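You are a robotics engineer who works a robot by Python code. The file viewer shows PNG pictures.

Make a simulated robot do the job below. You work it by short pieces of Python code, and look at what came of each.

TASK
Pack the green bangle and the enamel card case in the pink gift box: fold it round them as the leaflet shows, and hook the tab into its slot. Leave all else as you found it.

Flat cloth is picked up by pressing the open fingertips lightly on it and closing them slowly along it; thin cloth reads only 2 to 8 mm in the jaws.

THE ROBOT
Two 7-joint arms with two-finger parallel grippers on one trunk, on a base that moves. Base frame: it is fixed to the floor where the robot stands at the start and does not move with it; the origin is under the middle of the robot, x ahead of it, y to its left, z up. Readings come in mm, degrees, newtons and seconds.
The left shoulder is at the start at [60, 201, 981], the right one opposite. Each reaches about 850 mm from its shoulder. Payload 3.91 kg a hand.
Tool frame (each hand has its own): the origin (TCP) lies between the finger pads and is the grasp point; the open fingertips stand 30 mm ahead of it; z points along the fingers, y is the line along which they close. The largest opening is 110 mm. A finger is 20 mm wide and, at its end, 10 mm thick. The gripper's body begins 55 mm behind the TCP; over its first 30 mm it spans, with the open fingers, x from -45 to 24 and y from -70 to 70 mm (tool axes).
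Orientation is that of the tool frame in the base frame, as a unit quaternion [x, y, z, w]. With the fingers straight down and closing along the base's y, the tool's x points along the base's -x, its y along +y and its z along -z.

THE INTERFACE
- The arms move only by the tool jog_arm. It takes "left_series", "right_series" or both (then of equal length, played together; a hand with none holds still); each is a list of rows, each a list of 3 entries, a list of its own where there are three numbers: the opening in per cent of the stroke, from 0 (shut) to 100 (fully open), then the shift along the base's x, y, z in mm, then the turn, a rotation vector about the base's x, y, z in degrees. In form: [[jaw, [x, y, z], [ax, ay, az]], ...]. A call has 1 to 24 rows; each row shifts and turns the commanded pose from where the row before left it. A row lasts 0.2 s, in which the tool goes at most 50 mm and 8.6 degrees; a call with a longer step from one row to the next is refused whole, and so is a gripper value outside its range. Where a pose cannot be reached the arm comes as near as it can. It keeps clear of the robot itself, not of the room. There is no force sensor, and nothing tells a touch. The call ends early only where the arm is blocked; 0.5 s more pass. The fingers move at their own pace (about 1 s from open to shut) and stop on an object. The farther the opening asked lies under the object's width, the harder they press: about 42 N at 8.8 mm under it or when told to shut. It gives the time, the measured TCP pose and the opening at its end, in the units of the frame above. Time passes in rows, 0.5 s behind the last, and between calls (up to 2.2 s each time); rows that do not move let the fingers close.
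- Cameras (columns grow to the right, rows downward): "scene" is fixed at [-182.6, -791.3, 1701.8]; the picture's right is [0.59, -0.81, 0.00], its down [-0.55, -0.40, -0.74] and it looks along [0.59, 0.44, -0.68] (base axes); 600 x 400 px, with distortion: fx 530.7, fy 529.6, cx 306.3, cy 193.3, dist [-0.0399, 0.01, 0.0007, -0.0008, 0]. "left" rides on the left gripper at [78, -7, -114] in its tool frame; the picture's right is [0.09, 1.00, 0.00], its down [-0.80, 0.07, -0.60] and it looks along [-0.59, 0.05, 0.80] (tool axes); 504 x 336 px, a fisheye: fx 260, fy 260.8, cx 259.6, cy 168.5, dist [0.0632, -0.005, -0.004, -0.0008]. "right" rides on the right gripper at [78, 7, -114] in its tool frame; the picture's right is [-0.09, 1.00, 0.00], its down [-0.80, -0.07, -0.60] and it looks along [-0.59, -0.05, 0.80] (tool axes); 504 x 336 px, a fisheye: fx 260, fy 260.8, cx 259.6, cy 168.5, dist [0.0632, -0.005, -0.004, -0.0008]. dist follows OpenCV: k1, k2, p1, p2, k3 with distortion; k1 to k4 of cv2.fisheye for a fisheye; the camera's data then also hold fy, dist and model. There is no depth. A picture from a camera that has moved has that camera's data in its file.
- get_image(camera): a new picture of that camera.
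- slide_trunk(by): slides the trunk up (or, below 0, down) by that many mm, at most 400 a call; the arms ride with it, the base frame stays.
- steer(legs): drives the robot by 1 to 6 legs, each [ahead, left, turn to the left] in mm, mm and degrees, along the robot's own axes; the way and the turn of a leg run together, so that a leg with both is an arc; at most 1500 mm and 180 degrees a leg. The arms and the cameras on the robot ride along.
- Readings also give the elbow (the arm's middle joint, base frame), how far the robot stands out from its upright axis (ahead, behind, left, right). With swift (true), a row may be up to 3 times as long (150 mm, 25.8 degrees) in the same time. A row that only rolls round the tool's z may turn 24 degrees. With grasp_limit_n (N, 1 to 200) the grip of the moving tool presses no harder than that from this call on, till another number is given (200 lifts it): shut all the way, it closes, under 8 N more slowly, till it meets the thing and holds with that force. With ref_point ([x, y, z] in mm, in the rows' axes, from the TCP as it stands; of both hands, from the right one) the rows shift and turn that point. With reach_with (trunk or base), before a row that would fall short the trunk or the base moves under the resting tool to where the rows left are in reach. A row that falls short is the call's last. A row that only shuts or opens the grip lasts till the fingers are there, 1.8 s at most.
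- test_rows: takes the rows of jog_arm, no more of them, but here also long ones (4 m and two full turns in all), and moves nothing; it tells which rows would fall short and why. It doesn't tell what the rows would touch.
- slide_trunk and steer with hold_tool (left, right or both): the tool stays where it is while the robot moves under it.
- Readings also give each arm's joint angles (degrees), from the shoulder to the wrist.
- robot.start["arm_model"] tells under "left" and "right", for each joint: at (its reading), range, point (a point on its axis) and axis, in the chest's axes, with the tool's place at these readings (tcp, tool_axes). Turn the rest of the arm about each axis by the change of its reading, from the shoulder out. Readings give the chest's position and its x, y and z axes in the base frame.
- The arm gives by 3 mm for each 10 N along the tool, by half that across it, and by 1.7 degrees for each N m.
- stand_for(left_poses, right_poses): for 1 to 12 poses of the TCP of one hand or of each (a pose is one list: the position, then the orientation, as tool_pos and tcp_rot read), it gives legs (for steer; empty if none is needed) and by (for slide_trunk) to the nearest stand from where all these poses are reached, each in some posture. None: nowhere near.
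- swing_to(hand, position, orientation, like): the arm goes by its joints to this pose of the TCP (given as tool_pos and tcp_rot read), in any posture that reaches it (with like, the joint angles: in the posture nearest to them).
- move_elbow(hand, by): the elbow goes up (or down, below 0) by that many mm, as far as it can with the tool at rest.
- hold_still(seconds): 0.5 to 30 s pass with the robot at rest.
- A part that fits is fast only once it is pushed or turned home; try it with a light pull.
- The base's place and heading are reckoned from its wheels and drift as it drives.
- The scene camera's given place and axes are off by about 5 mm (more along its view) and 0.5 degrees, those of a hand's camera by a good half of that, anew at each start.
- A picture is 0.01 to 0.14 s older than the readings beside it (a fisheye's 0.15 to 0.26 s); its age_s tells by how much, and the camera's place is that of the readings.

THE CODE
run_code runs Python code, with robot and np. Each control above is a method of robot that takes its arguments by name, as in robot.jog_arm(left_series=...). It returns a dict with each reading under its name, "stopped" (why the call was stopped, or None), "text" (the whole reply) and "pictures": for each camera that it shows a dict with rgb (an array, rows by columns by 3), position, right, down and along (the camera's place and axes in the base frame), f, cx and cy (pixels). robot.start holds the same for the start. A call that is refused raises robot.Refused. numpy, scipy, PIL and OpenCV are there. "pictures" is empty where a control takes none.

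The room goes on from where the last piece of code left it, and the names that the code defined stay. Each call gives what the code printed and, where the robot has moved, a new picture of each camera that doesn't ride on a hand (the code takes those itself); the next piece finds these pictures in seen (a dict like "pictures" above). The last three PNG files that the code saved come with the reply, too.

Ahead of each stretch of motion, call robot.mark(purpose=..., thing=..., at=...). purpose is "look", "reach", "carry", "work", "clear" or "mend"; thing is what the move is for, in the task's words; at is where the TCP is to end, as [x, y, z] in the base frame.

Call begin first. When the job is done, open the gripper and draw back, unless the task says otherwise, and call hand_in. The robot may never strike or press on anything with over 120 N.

Request:
begin()

```text
The code runs in /workdir/runs/start0.
time: 0.0
left_tool_pos: [508.0, 21.0, 968.9]
left_tcp_rot: [0.0, 1.0, 0.0, 0.0]
left_grip_width: 110.1
left_joint angles: [-28.3, 41.1, -1.1, 74.4, -17.7, 74.7, 33.7]
left_elbow: [253.5, 192.9, 1254.8]
right_tool_pos: [264.4, -528.7, 929.0]
right_tcp_rot: [0.0, 1.0, 0.0, -0.001]
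right_grip_width: 110.0
right_joint angles: [46.2, 3.9, -5.2, 100.9, -13.9, 60.0, -46.0]
right_elbow: [75.8, -336.6, 1292.6]
trunk travel left (down, up): [-425.0, 165.0]
robot x, y, heading: [1.6, 0.0, 0.1]
stands out: [560.0, 287.0, 295.0, 598.0]
chest position: [1.6, -1.0, 981.0]
chest axes: [[1.0, 0.0, -0.0015], [0.0, 1.0, 0.0011], [0.0015, -0.0011, 1.0]]
at 0 s; pictures: scene
```

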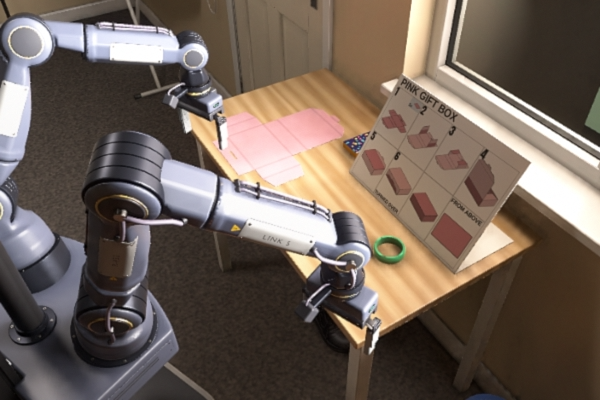

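```python
from PIL import Image
import cv2, json
print(robot.start.keys())
print(robot.start['arm_model'])
def save(p,name,scale=1):
    im=Image.fromarray(p['rgb'])
    if scale!=1: im=im.resize((int(im.width*scale),int(im.height*scale)),Image.LANCZOS)
    im.save(name)
P={}
for c in ['scene','left','right']:
    r=robot.get_image(camera=c)
    p=r['pictures'][c]; P[c]=p
    print(c,{k:v for k,v in p.items() if k!='rgb'})
    save(p,c+'.png',3 if c=='scene' else 2)
print(r['text'])
```

```text
dict_keys(['stopped', 'text', 'time', 'left_tool_pos', 'left_tcp_rot', 'left_grip_width', 'left_joint angles', 'left_elbow', 'right_tool_pos', 'right_tcp_rot', 'right_grip_width', 'right_joint angles', 'right_elbow', 'trunk travel left (down, up)', 'robot x, y, heading', 'stands out', 'chest position', 'chest axes', 'pictures', 'arm_model'])
{'left': {'at': [-28.33, 41.14, -1.07, 74.38, -17.67, 74.71, 33.68], 'range': [[-129.0, 129.0], [-84.0, 118.0], [-147.0, 147.0], [2.0, 152.0], [-164.0, 164.0], [-115.0, 115.0], [-172.0, 172.0]], 'point': [[58.7, 147.1, -151.0], [58.5, 202.5, 0.1], [117.1, 199.0, 82.8], [253.8, 190.9, 275.7], [334.0, 137.5, 249.6], [504.4, 23.9, 194.2], [504.6, 23.9, 124.2]], 'axis': [[-0.0015, 0.3439, 0.939], [0.475, 0.8266, -0.302], [-0.5779, 0.0341, -0.8154], [0.4624, 0.837, -0.2927], [-0.8033, 0.5352, 0.2614], [0.5546, 0.8322, 0.0003], [-0.0021, 0.0011, 1.0]], 'slides': [False, False, False, False, False, False, False], 'tcp': [504.9, 23.7, -10.8], 'tool_axes': [[-1.0, 0.0, -0.0021], [0.0, 1.0, -0.0011], [0.0021, -0.0011, -1.0]]}, 'right': {'at': [46.23, 3.93, -5.2, 100.86, -13.86, 60.04, -46.03], 'range': [[-129.0, 129.0], [-84.0, 118.0], [-147.0, 147.0], [2.0, 152.0], [-164.0, 164.0], [-115.0, 115.0], [-172.0, 172.0]], 'point': [[58.7, -145.3, -150.7], [58.5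, -200.3, 0.5], [63.1, -239.7, 93.9], [74.0, -331.4, 311.7], [134.2, -393.7, 262.1], [262.0, -526.1, 156.5], [262.2, -526.2, 86.5]], 'axis': [[0.0015, 0.3419, -0.9398], [0.7218, 0.65, 0.2376], [0.046, -0.3876, 0.9207], [0.7814, 0.5882, 0.2086], [0.6026, -0.6241, -0.4974], [0.7197, 0.6943, 0.0007], [0.0021, -0.0011, -1.0]], 'slides': [False, False, False, False, False, False, False], 'tcp': [262.5, -526.3, -48.5], 'tool_axes': [[-1.0, 0.0, -0.0021], [0.0, 1.0, -0.0011], [0.0021, -0.0011, -1.0]]}}
scene {'position': array([-182.6, -791.3, 1701.8]), 'right': array([ 0.5908, -0.8068,  0.    ]), 'down': array([-0.5458, -0.3997, -0.7364]), 'along': array([ 0.5942,  0.4351, -0.6765]), 'f': 530.7, 'cx': 306.3, 'cy': 193.3, 'fy': 529.6, 'dist': array([-0.0399,  0.01  ,  0.0007, -0.0008,  0.    ]), 'model': 'radial', 'age_s': 0.112}
left {'position': array([ 428.7,   15.2, 1082.8]), 'right': array([-8.90e-02,  9.96e-01,  1.00e-04]), 'down': array([0.8011, 0.0715, 0.5944]), 'along': array([ 0.592 ,  0.053 , -0.8042]), 'f': 260.0, 'cx': 259.6, 'cy': 168.5, 'fy': 260.8, 'dist': array([ 0.0632, -0.005 , -0.004 , -0.0008]), 'model': 'fisheye', 'age_s': 0.188}
right {'position': array([ 186.4, -522.2, 1043.9]), 'right': array([8.840e-02, 9.961e-01, 4.000e-04]), 'down': array([ 0.8024, -0.0715,  0.5924]), 'along': array([ 0.5902, -0.0521, -0.8055]), 'f': 260.0, 'cx': 259.6, 'cy': 168.5, 'fy': 260.8, 'dist': array([ 0.0632, -0.005 , -0.004 , -0.0008]), 'model': 'fisheye', 'age_s': 0.248}
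taken
at 0 s; pictures: scene.png, left.png, right.png
```

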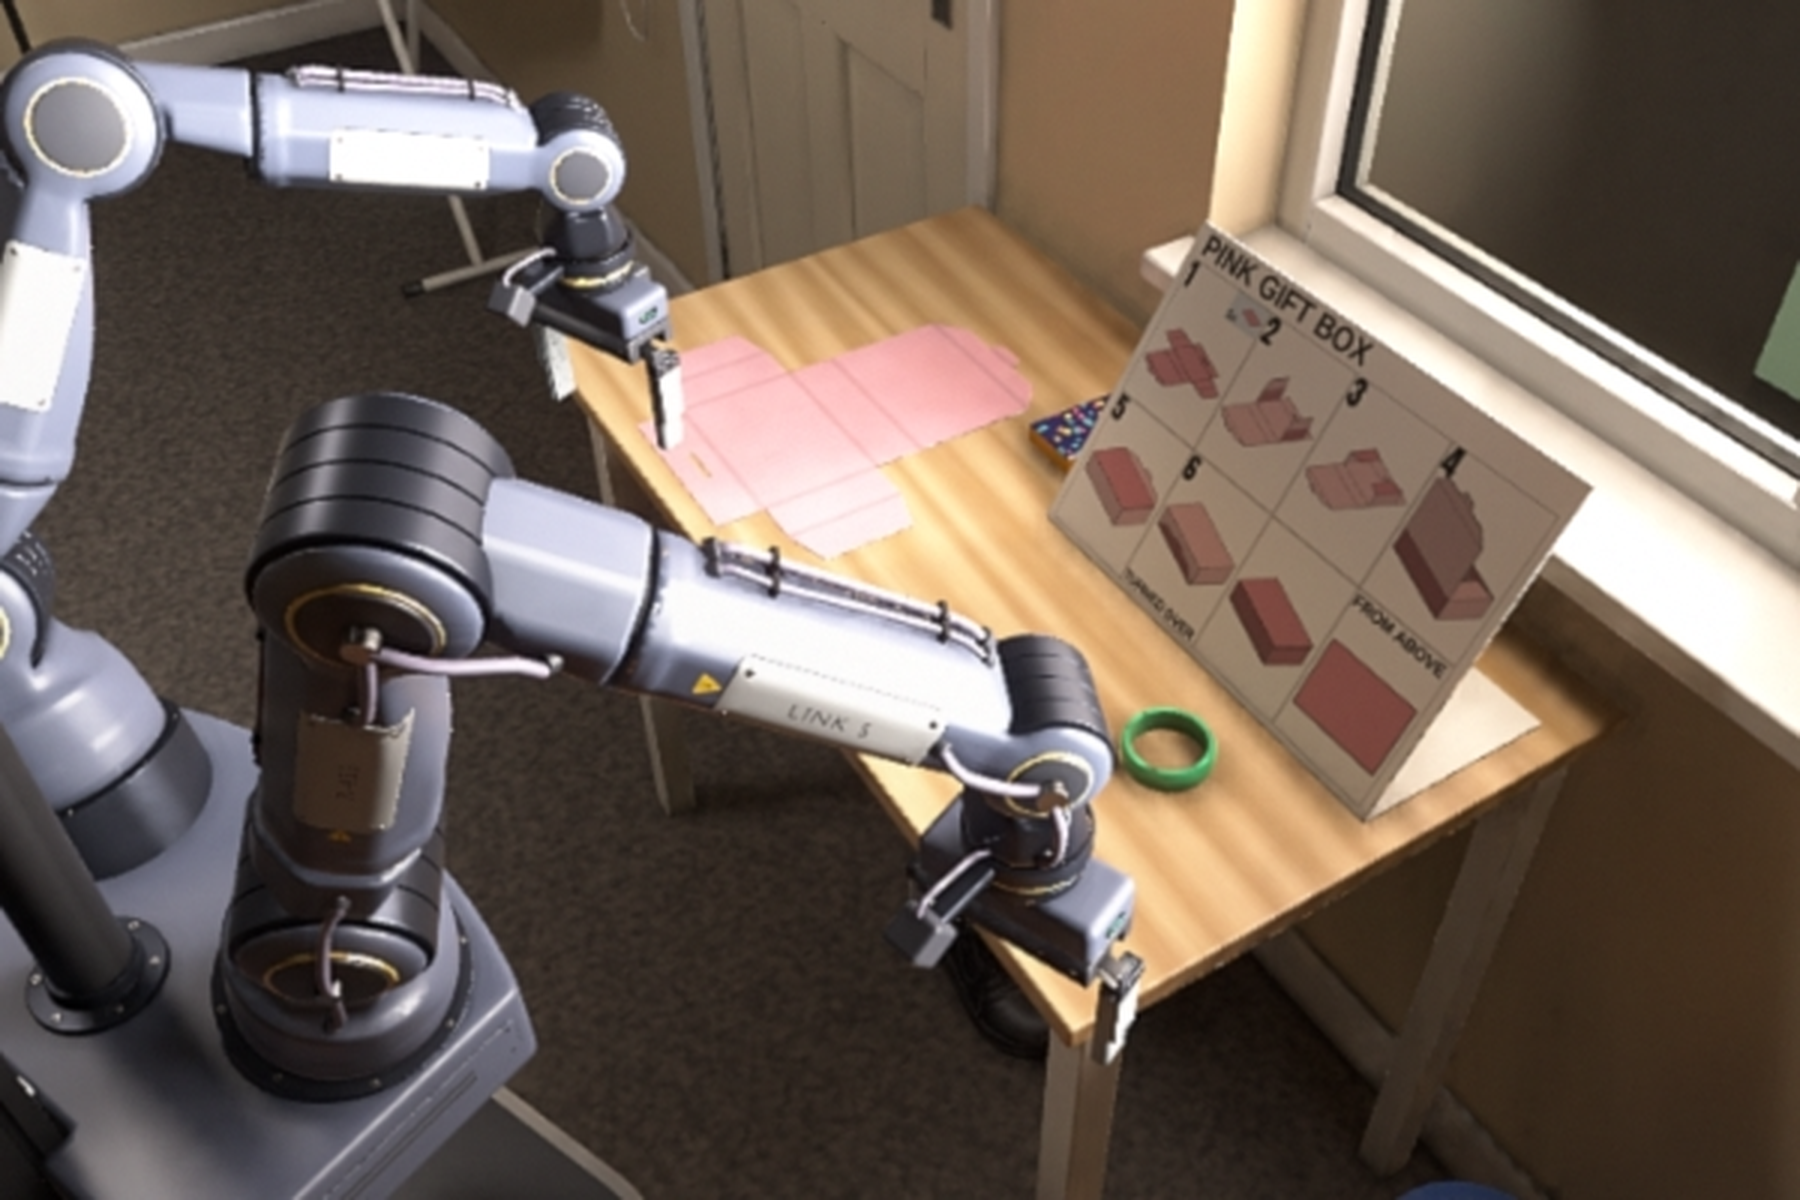

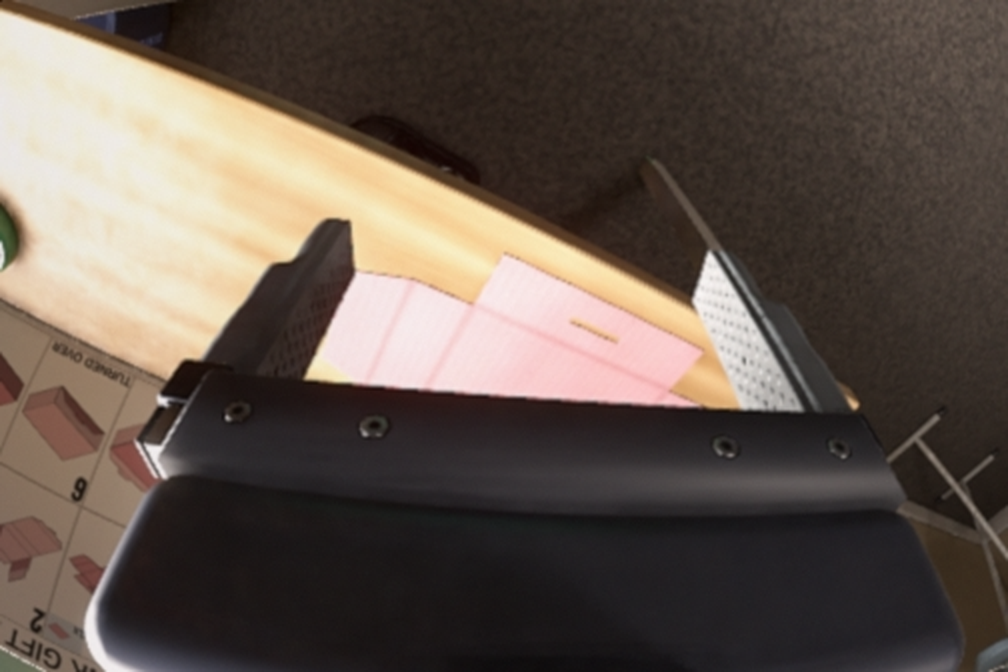

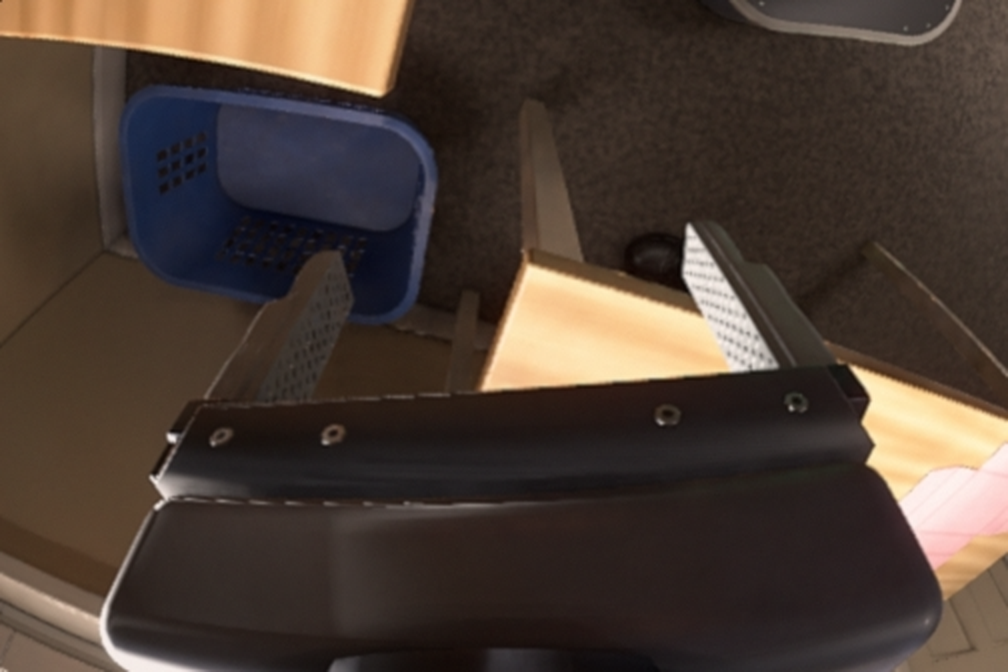

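```python
from scipy.spatial.transform import Rotation as Rot
def Kof(p): return np.array([[p['f'],0,p['cx']],[0,p['fy'],p['cy']],[0,0,1.]])
def Rof(p):
    M=np.array([p['right'],p['down'],p['along']],float)
    U,S,Vt=np.linalg.svd(M); return U@Vt
def ray(p,uv):
    uv=np.array(uv,float).reshape(-1,1,2)
    if p['model']=='fisheye': n=cv2.fisheye.undistortPoints(uv,Kof(p),np.array(p['dist'],float))
    else: n=cv2.undistortPoints(uv,Kof(p),np.array(p['dist'],float))
    n=n.reshape(-1,2); d=np.c_[n,np.ones(len(n))]@Rof(p)
    return d/np.linalg.norm(d,axis=1,keepdims=True)
def onz(p,uv,z):
    d=ray(p,uv); t=(z-p['position'][2])/d[:,2]
    return p['position']+d*t[:,None]
def proj(p,X):
    X=np.array(X,float).reshape(-1,3); c=(X-p['position'])@Rof(p).T
    if p['model']=='fisheye':
        r=np.hypot(c[:,0],c[:,1]); th=np.arctan2(r,c[:,2]); k=p['dist']
        td=th*(1+k[0]*th**2+k[1]*th**4+k[2]*th**6+k[3]*th**8)
        s=td/np.maximum(r,1e-9)
        return np.c_[p['f']*c[:,0]*s+p['cx'],p['fy']*c[:,1]*s+p['cy']]
    x=c[:,0]/c[:,2]; y=c[:,1]/c[:,2]; k1,k2,p1,p2,k3=p['dist']; r2=x*x+y*y
    rad=1+k1*r2+k2*r2**2+k3*r2**3
    xd=x*rad+2*p1*x*y+p2*(r2+2*x*x); yd=y*rad+p1*(r2+2*y*y)+2*p2*x*y
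    return np.c_[p['f']*xd+p['cx'],p['fy']*yd+p['cy']]
def tri(obs):
    A=np.zeros((3,3));b=np.zeros(3)
    for p,uv in obs:
        d=ray(p,uv)[0];M=np.eye(3)-np.outer(d,d);A+=M;b+=M@p['position']
    X=np.linalg.solve(A,b)
    return X,[float(np.linalg.norm(np.cross(X-p['position'],ray(p,uv)[0]))) for p,uv in obs]
def avg(cam,n=8):
    ims=[]
    for i in range(n):
        p=robot.get_image(camera=cam)['pictures'][cam]; ims.append(p['rgb'].astype(float))
    p=dict(p); p['rgb']=np.clip(np.mean(ims,0),0,255).astype(np.uint8); return p
def crop(p,box,name,s=6,grid=None):
    x0,y0,x1,y1=box
    im=Image.fromarray(p['rgb'][y0:y1,x0:x1]).resize(((x1-x0)*s,(y1-y0)*s),Image.BICUBIC)
    im.save(name)
S0=avg('scene',10);L0=avg('left',6);R0=avg('right',6)
src=np.array([[1208,222],[1593,487],[1367,820],[1048,520]],np.float32)/3-1/3
dst=np.array([[0,0],[1600,0],[1600,1100],[0,1100]],np.float32)
H=cv2.getPerspectiveTransform(src,dst)
w=cv2.warpPerspective(S0['rgb'],H,(1600,1100),flags=cv2.INTER_LANCZOS4)
w=np.clip(w.astype(float)*1.5,0,255).astype(np.uint8)
Image.fromarray(w).save('leaf.png')
crop(S0,(200,95,380,200),'blank.png',9)
print(tri([(S0,(717/3,526/3)),(L0,(504/2,254/2))]))
print(tri([(S0,(1075/3,1035/3)),(R0,(527/2,255/2))]))
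```

```text
(array([606.51182571,  19.28687451, 743.28294605]), [1.7027067560875668, 1.7027067560875533])
(array([ 346.85989554, -531.42493306,  743.32592077]), [4.665331115605274, 4.665331115605292])
at 0 s; pictures: leaf.png, blank.png
```

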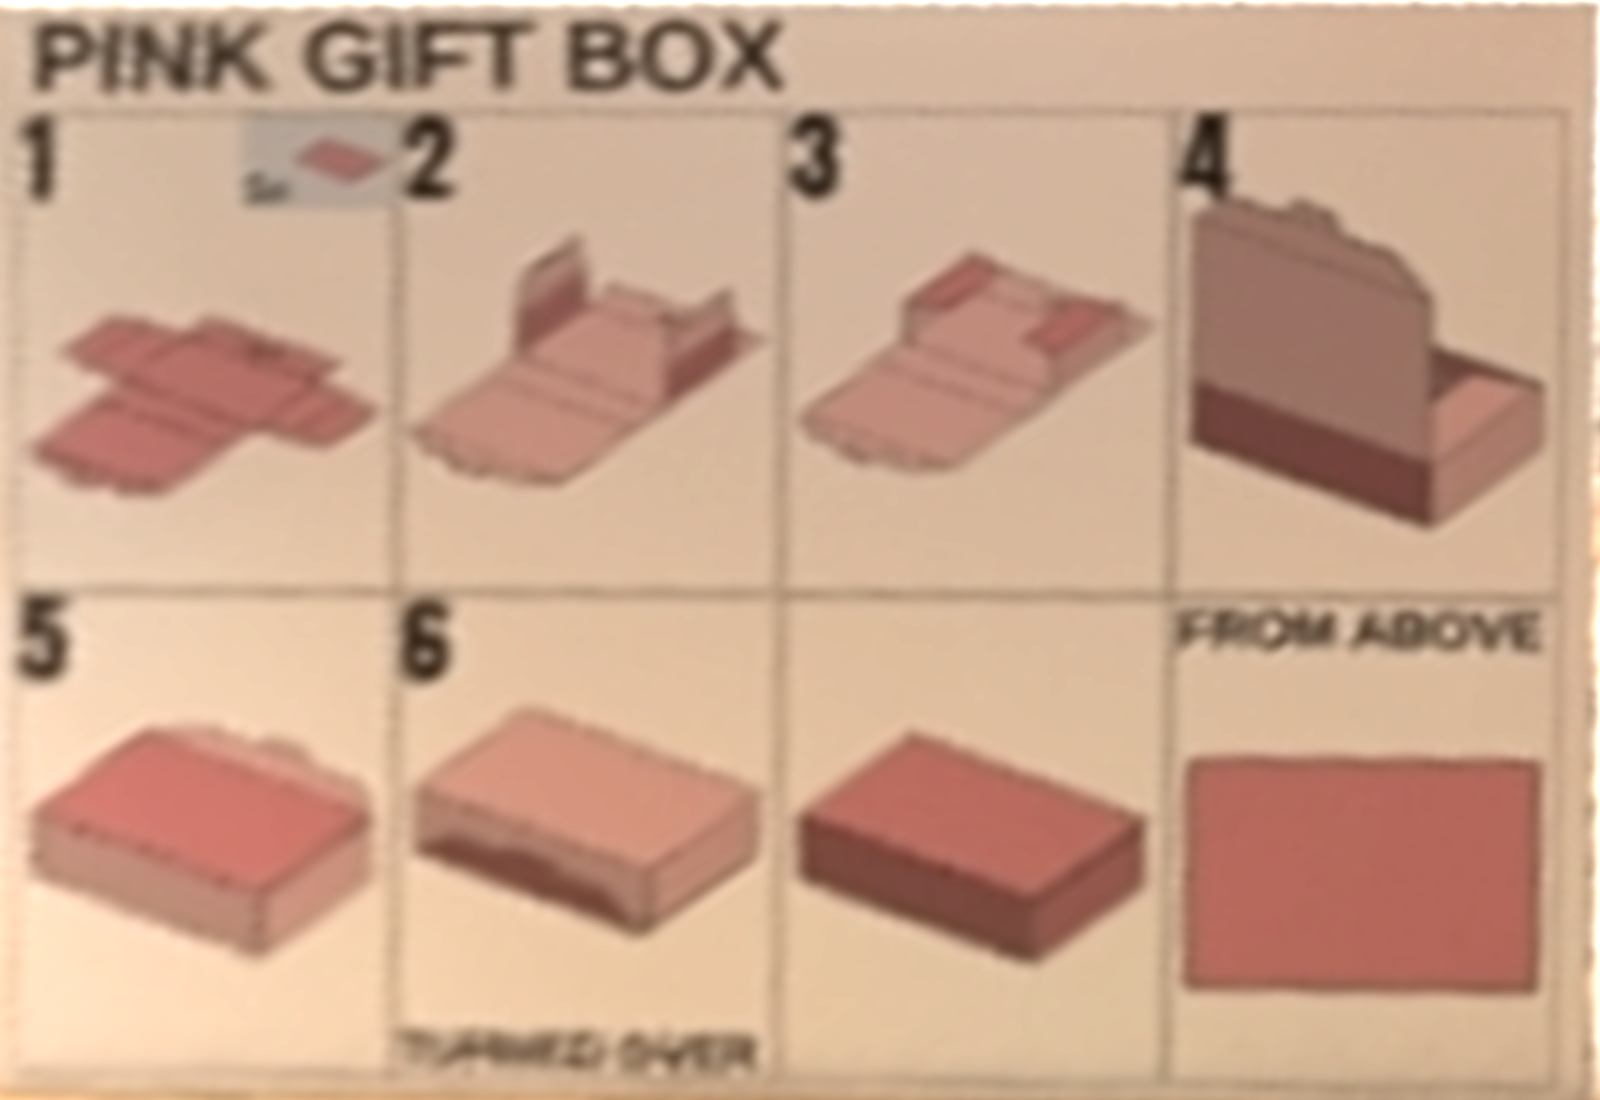

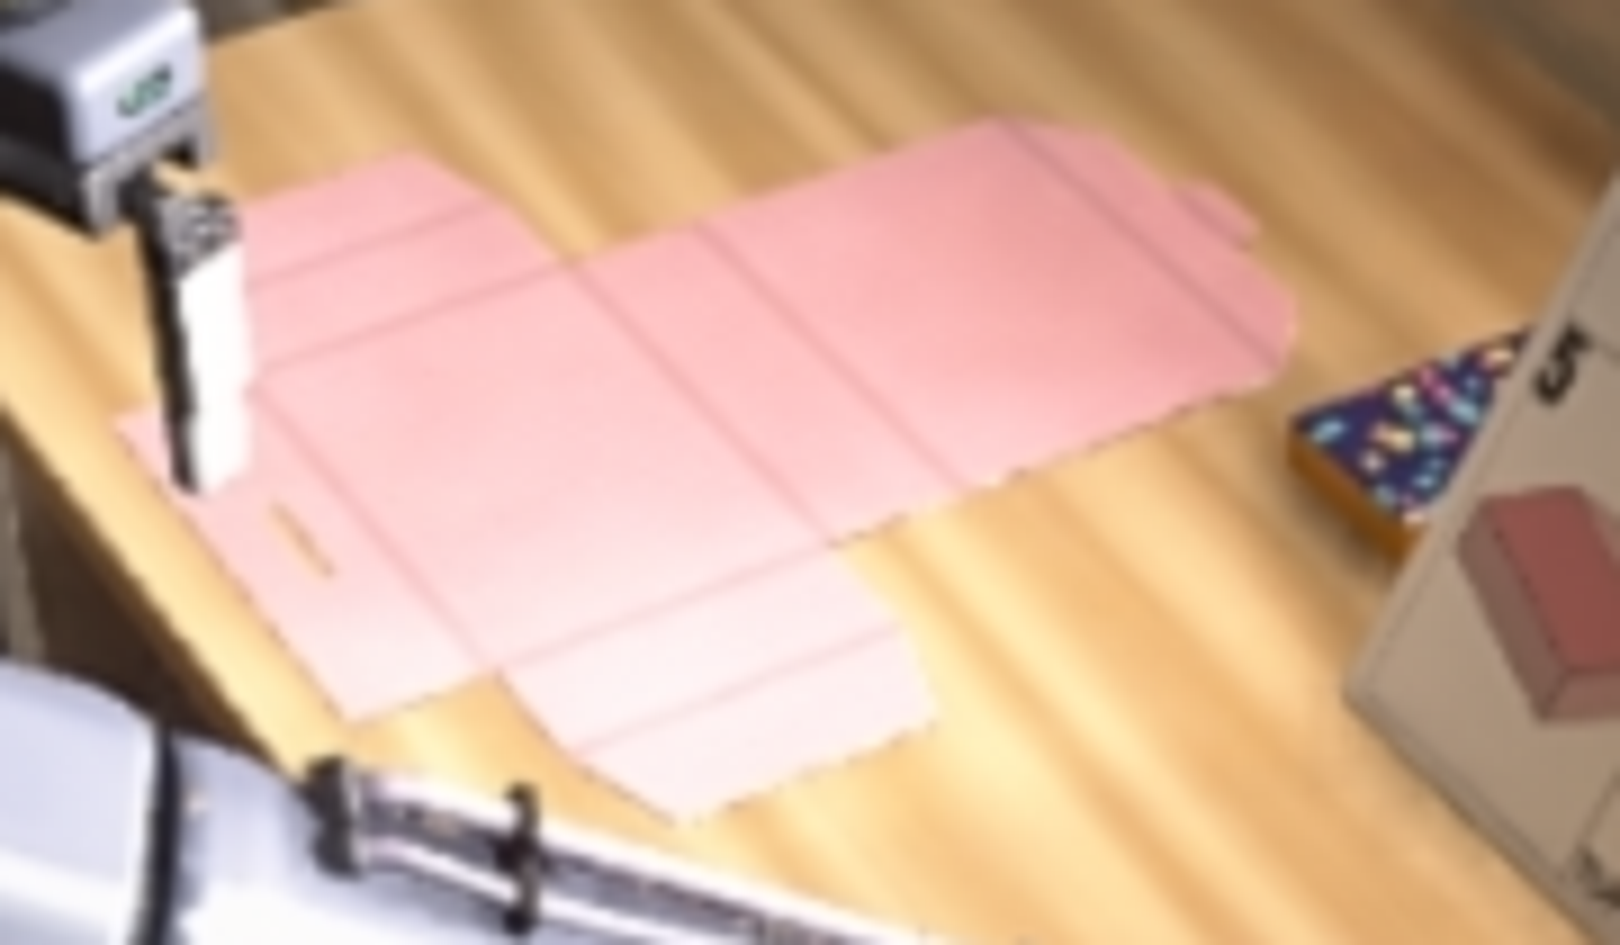

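```python
from PIL import ImageDraw
def ortho(p,z,c,ax,rx,ry,s=3,name=None,step=50):
    # picture: up = ax (unit 2d), right = ax turned -90deg ; coordinates u (along ax), v (to left)
    ax=np.array(ax,float); ay=np.array([-ax[1],ax[0]])
    us=np.arange(rx[1],rx[0],-1/s); vs=np.arange(ry[1],ry[0],-1/s)
    U,V=np.meshgrid(us,vs,indexing='ij')
    X=np.stack([c[0]+U*ax[0]+V*ay[0],c[1]+U*ax[1]+V*ay[1],np.full(U.shape,z)],-1)
    q=proj(p,X.reshape(-1,3)).reshape(U.shape+(2,)).astype(np.float32)
    w=cv2.remap(p['rgb'],q[...,0],q[...,1],cv2.INTER_CUBIC)
    im=Image.fromarray(w); d=ImageDraw.Draw(im)
    if step:
        for u in range(int(np.ceil(rx[0]/step)*step),int(rx[1]),step):
            d.text((2,(rx[1]-u)*s-5),str(u),fill=(0,0,255))
            for v in range(int(np.ceil(ry[0]/step)*step),int(ry[1]),step):
                x=(ry[1]-v)*s;y=(rx[1]-u)*s
                d.line([x-3,y,x+3,y],fill=(0,0,255));d.line([x,y-3,x,y+3],fill=(0,0,255))
        for v in range(int(np.ceil(ry[0]/step)*step),int(ry[1]),step):
            d.text(((ry[1]-v)*s-8,2),str(v),fill=(0,0,255))
    if name: im.save(name)
    return im
ortho(S0,743,(0,0),(1,0),(250,1350),(-800,450),1.2,'plan.png',100)
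pts={'fr_near':(345,724),'fl_near':(117,420),'b_fr':(490,672),'b_fl':(255,385),'b_br':(832,545),'b_bl':(570,265),'k_r':(962,488),'k_l':(695,222),'lid_r':(1278,377),'lid_l':(1003,117),'rw_f':(573,757),'rw_b':(897,628),'rf_f':(678,826),'rf_b':(936,717),'lw_b':(498,200),'lf_b':(410,150),'slot0':(272,508),'slot1':(332,576),'tab_r':(1258,225),'tab_l':(1203,182),'tuck_r':(1297,298),'tuck_l':(1103,132)}
W={}
for k,v in pts.items():
    W[k]=onz(S0,[(200+v[0]/9-.5,95+v[1]/9-.5)],743)[0]; print(k,W[k].round(1))
print(onz(S0,np.array([[1075,1035],[1612,712],[975,205],[560,330]])/3-.33,743))
```

```text
fr_near [608.1  23.3 743. ]
fl_near [680.2 188.8 743. ]
b_fr [653.7   3.5 743. ]
b_fl [721.8 164.9 743. ]
b_br [767.4 -44.  743. ]
b_bl [837.9 124.  743. ]
k_r [816.4 -60.1 743. ]
k_l [883.9 105.3 743. ]
lid_r [ 928.4 -109.9  743. ]
lid_l [1001.5   57.   743. ]
rw_f [637.7 -43.4 743. ]
rw_b [746.1 -86.2 743. ]
rf_f [631.9 -89.2 743. ]
rf_b [ 718.5 -121.8  743. ]
lw_b [853.6 169.9 743. ]
lf_b [859.1 215.8 743. ]
slot0 [675.3 114.8 743. ]
slot1 [660.4  75.4 743. ]
tab_r [999.1 -54.9 743. ]
tab_l [1009.8  -24.4  743. ]
tuck_r [970.4 -90.  743. ]
tuck_l [1014.9   22.4  743. ]
[[ 352.59380365 -530.37088785  743.        ]
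 [ 867.45161054 -728.7139622   743.        ]
 [1239.41236295  167.68723013  743.        ]
 [ 753.75694014  375.43195661  743.        ]]
at 0 s; pictures: plan.png
```

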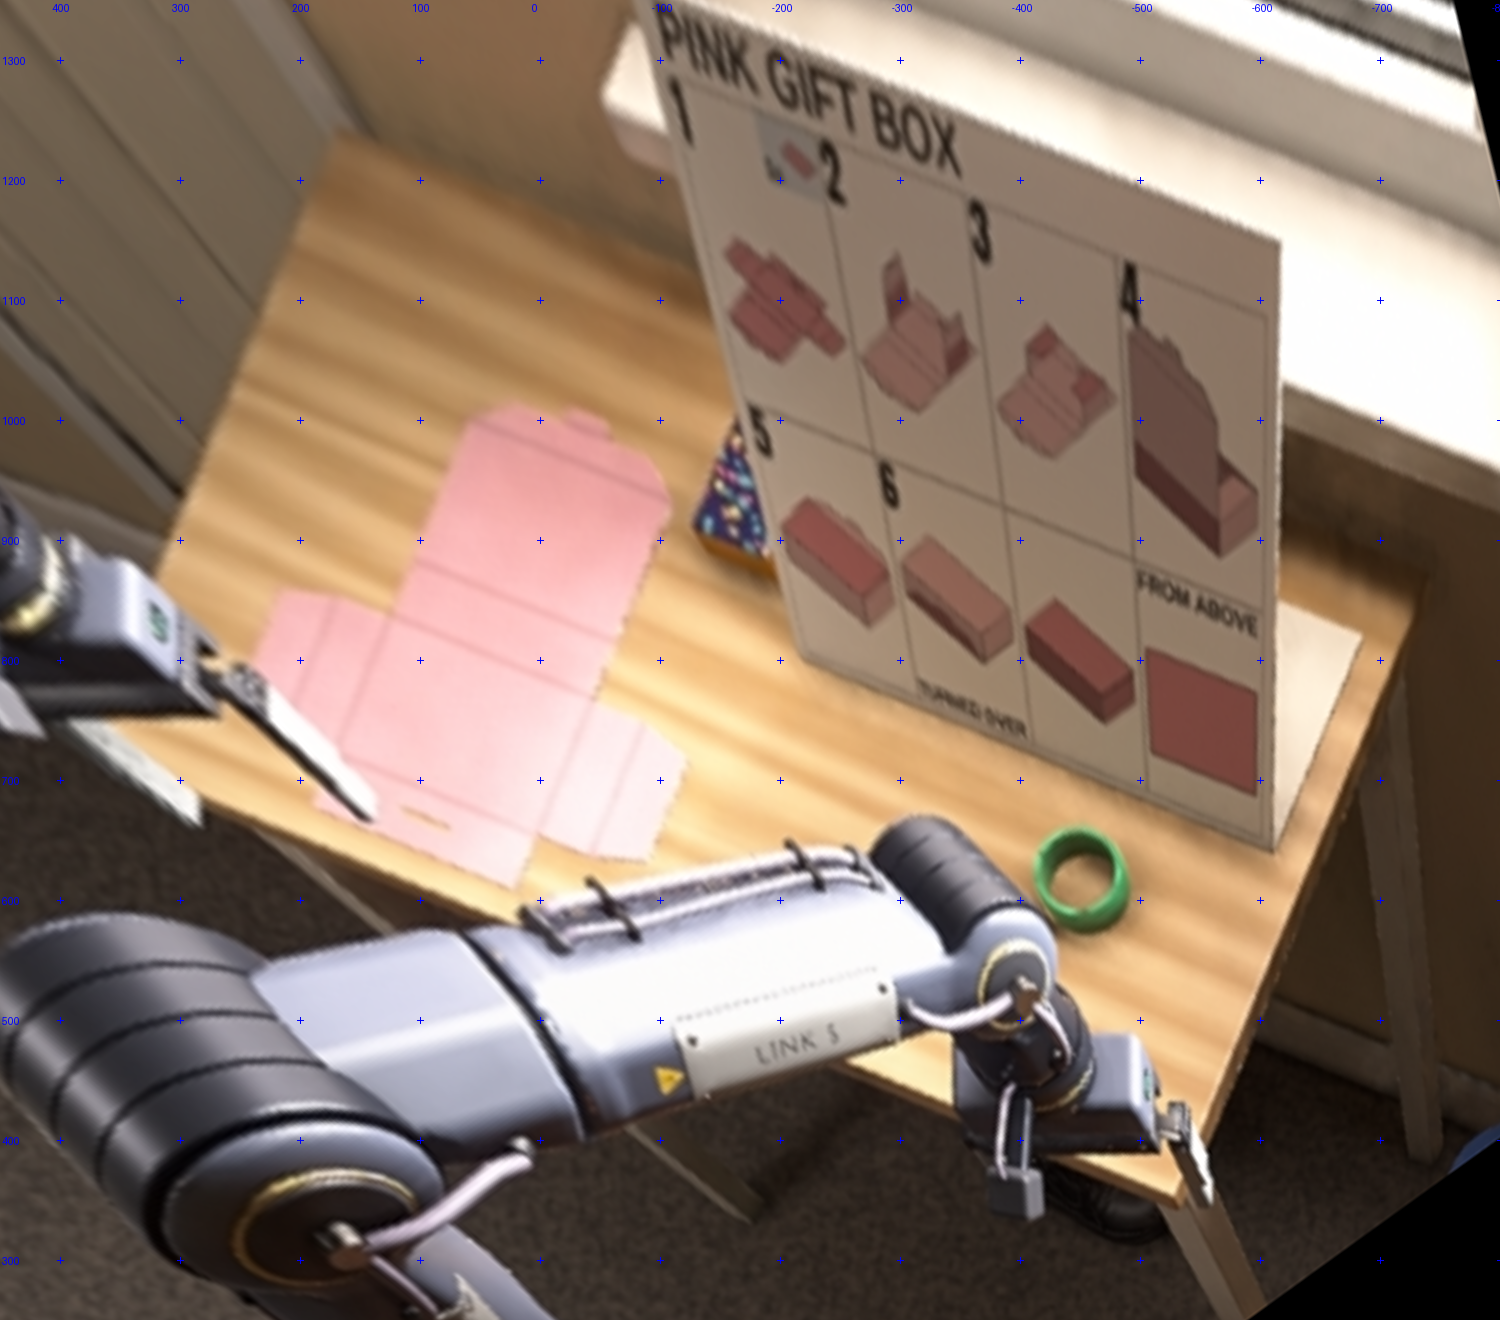

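```python
crop(L0,(150,100,370,215),'l0.png',7)
a=np.radians(-23.0); UA=np.array([np.cos(a),np.sin(a)]); B0=np.array([745,62.])
ortho(L0,743,B0,UA,(-180,50),(-250,200),3.5,'l0o.png',20)
ortho(S0,743,B0,UA,(-180,420),(-350,350),2,'s0o.png',50)
```

```text
at 0 s; pictures: l0.png, l0o.png, s0o.png
```

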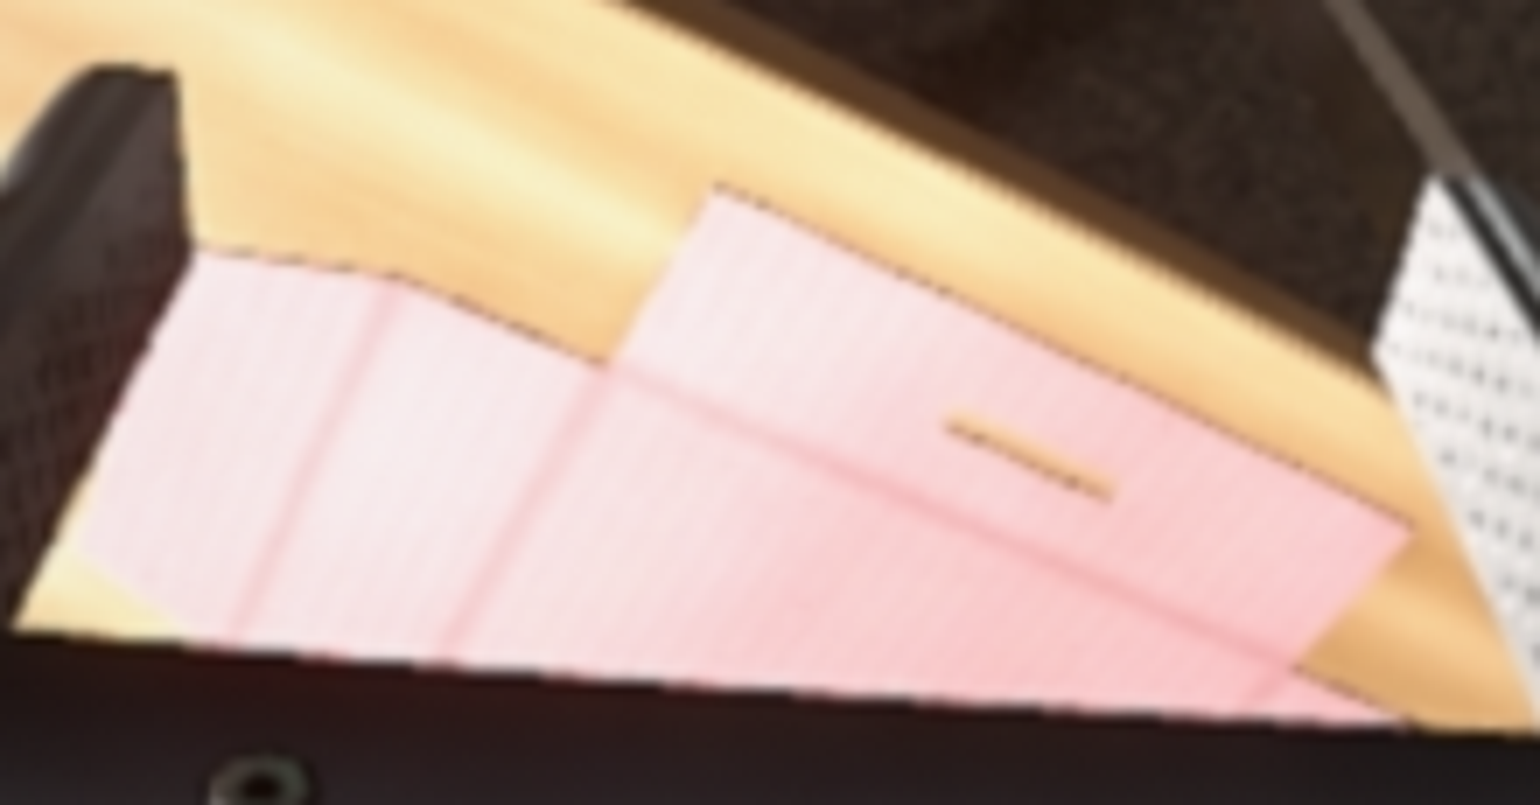

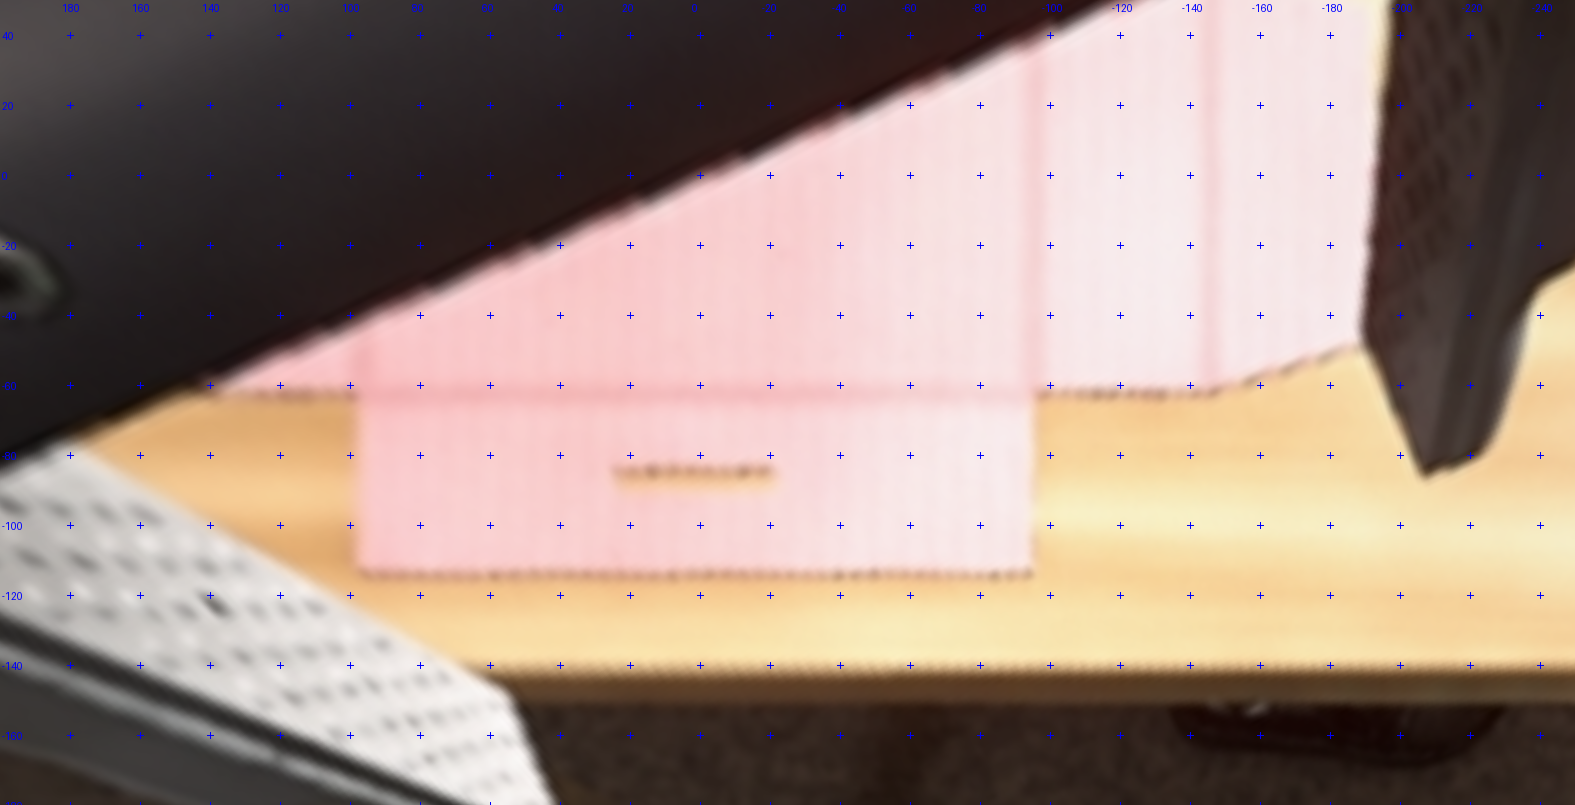

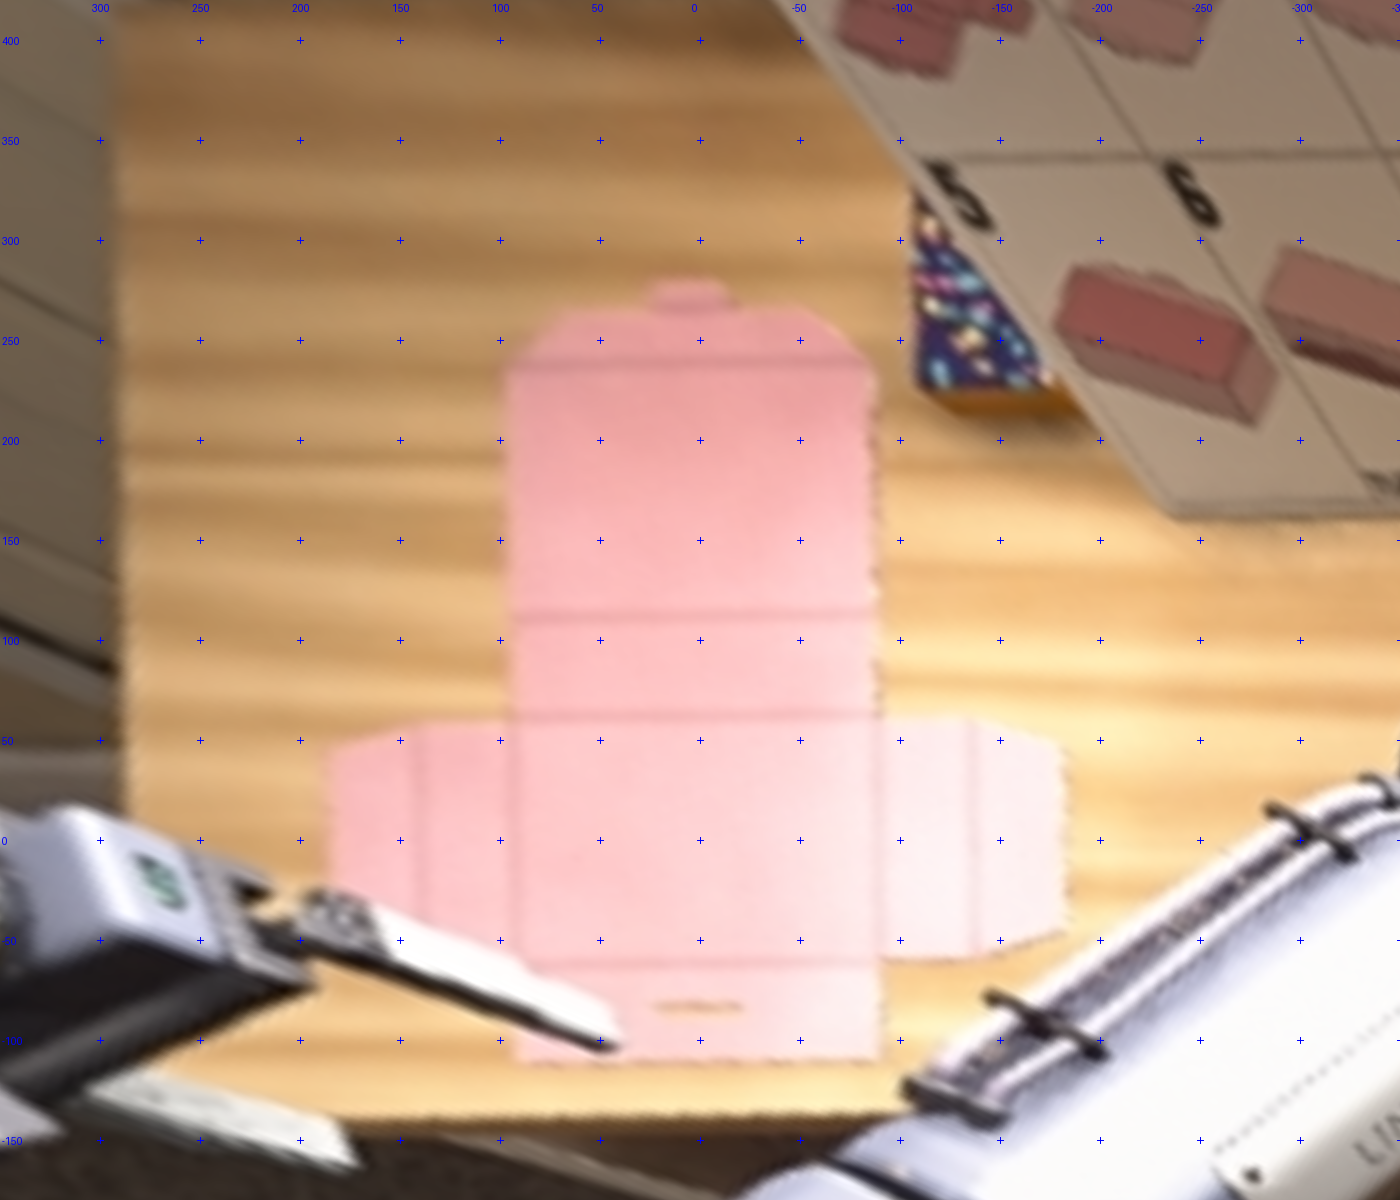

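```python
st=robot.start
def pose(r,h): return np.array(r[h+'_tool_pos'],float),Rot.from_quat(r[h+'_tcp_rot']).as_matrix()
def boxe(lo,hi):
    c=[np.array([x,y,z],float) for x in (lo[0],hi[0]) for y in (lo[1],hi[1]) for z in (lo[2],hi[2])]
    return [(c[i],c[j]) for i in range(8) for j in range(i+1,8) if bin(i^j).count('1')==1]
def grip_edges(pos,R,w):
    E=boxe((-10,w/2,-20),(10,w/2+10,30))+boxe((-10,-w/2-10,-20),(10,-w/2,30))+boxe((-45,-70,-85),(24,70,-55))
    return [(pos+R@a,pos+R@b) for a,b in E]
def overlay(p,E,box,name,s=6,col=(0,255,0),gain=1):
    x0,y0,x1,y1=box
    a=np.clip(255*(p['rgb'][y0:y1,x0:x1]/255.)**(1/gain),0,255).astype(np.uint8)
    im=Image.fromarray(a).resize(((x1-x0)*s,(y1-y0)*s),Image.BICUBIC); d=ImageDraw.Draw(im)
    for a,b in E:
        q=proj(p,np.linspace(a,b,8)); q=(q-[x0,y0]+.5)*s
        d.line([tuple(x) for x in q],fill=col,width=1)
    if name: im.save(name)
    return im
E=grip_edges(*pose(st,'left'),110)+grip_edges(*pose(st,'right'),110)
overlay(S0,E,(150,20,250,160),'a.png',8,gain=1.3)
overlay(S0,E,(285,230,395,365),'b.png',8,gain=1.3)
overlay(L0,grip_edges(*pose(st,'left'),110),(0,0,504,336),'c.png',3,gain=1.5)
for z in (650,700,750): print(z,onz(S0,np.array([[520,985],[537,1040],[440,865]])/3,z).round())
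```

```text
650 [[ 189. -140.  650.]
 [ 164. -185.  650.]
 [ 230.   -3.  650.]]
700 [[ 172. -171.  700.]
 [ 147. -214.  700.]
 [ 211.  -40.  700.]]
750 [[ 154. -202.  750.]
 [ 131. -243.  750.]
 [ 191.  -78.  750.]]
at 0 s; pictures: a.png, b.png, c.png
```

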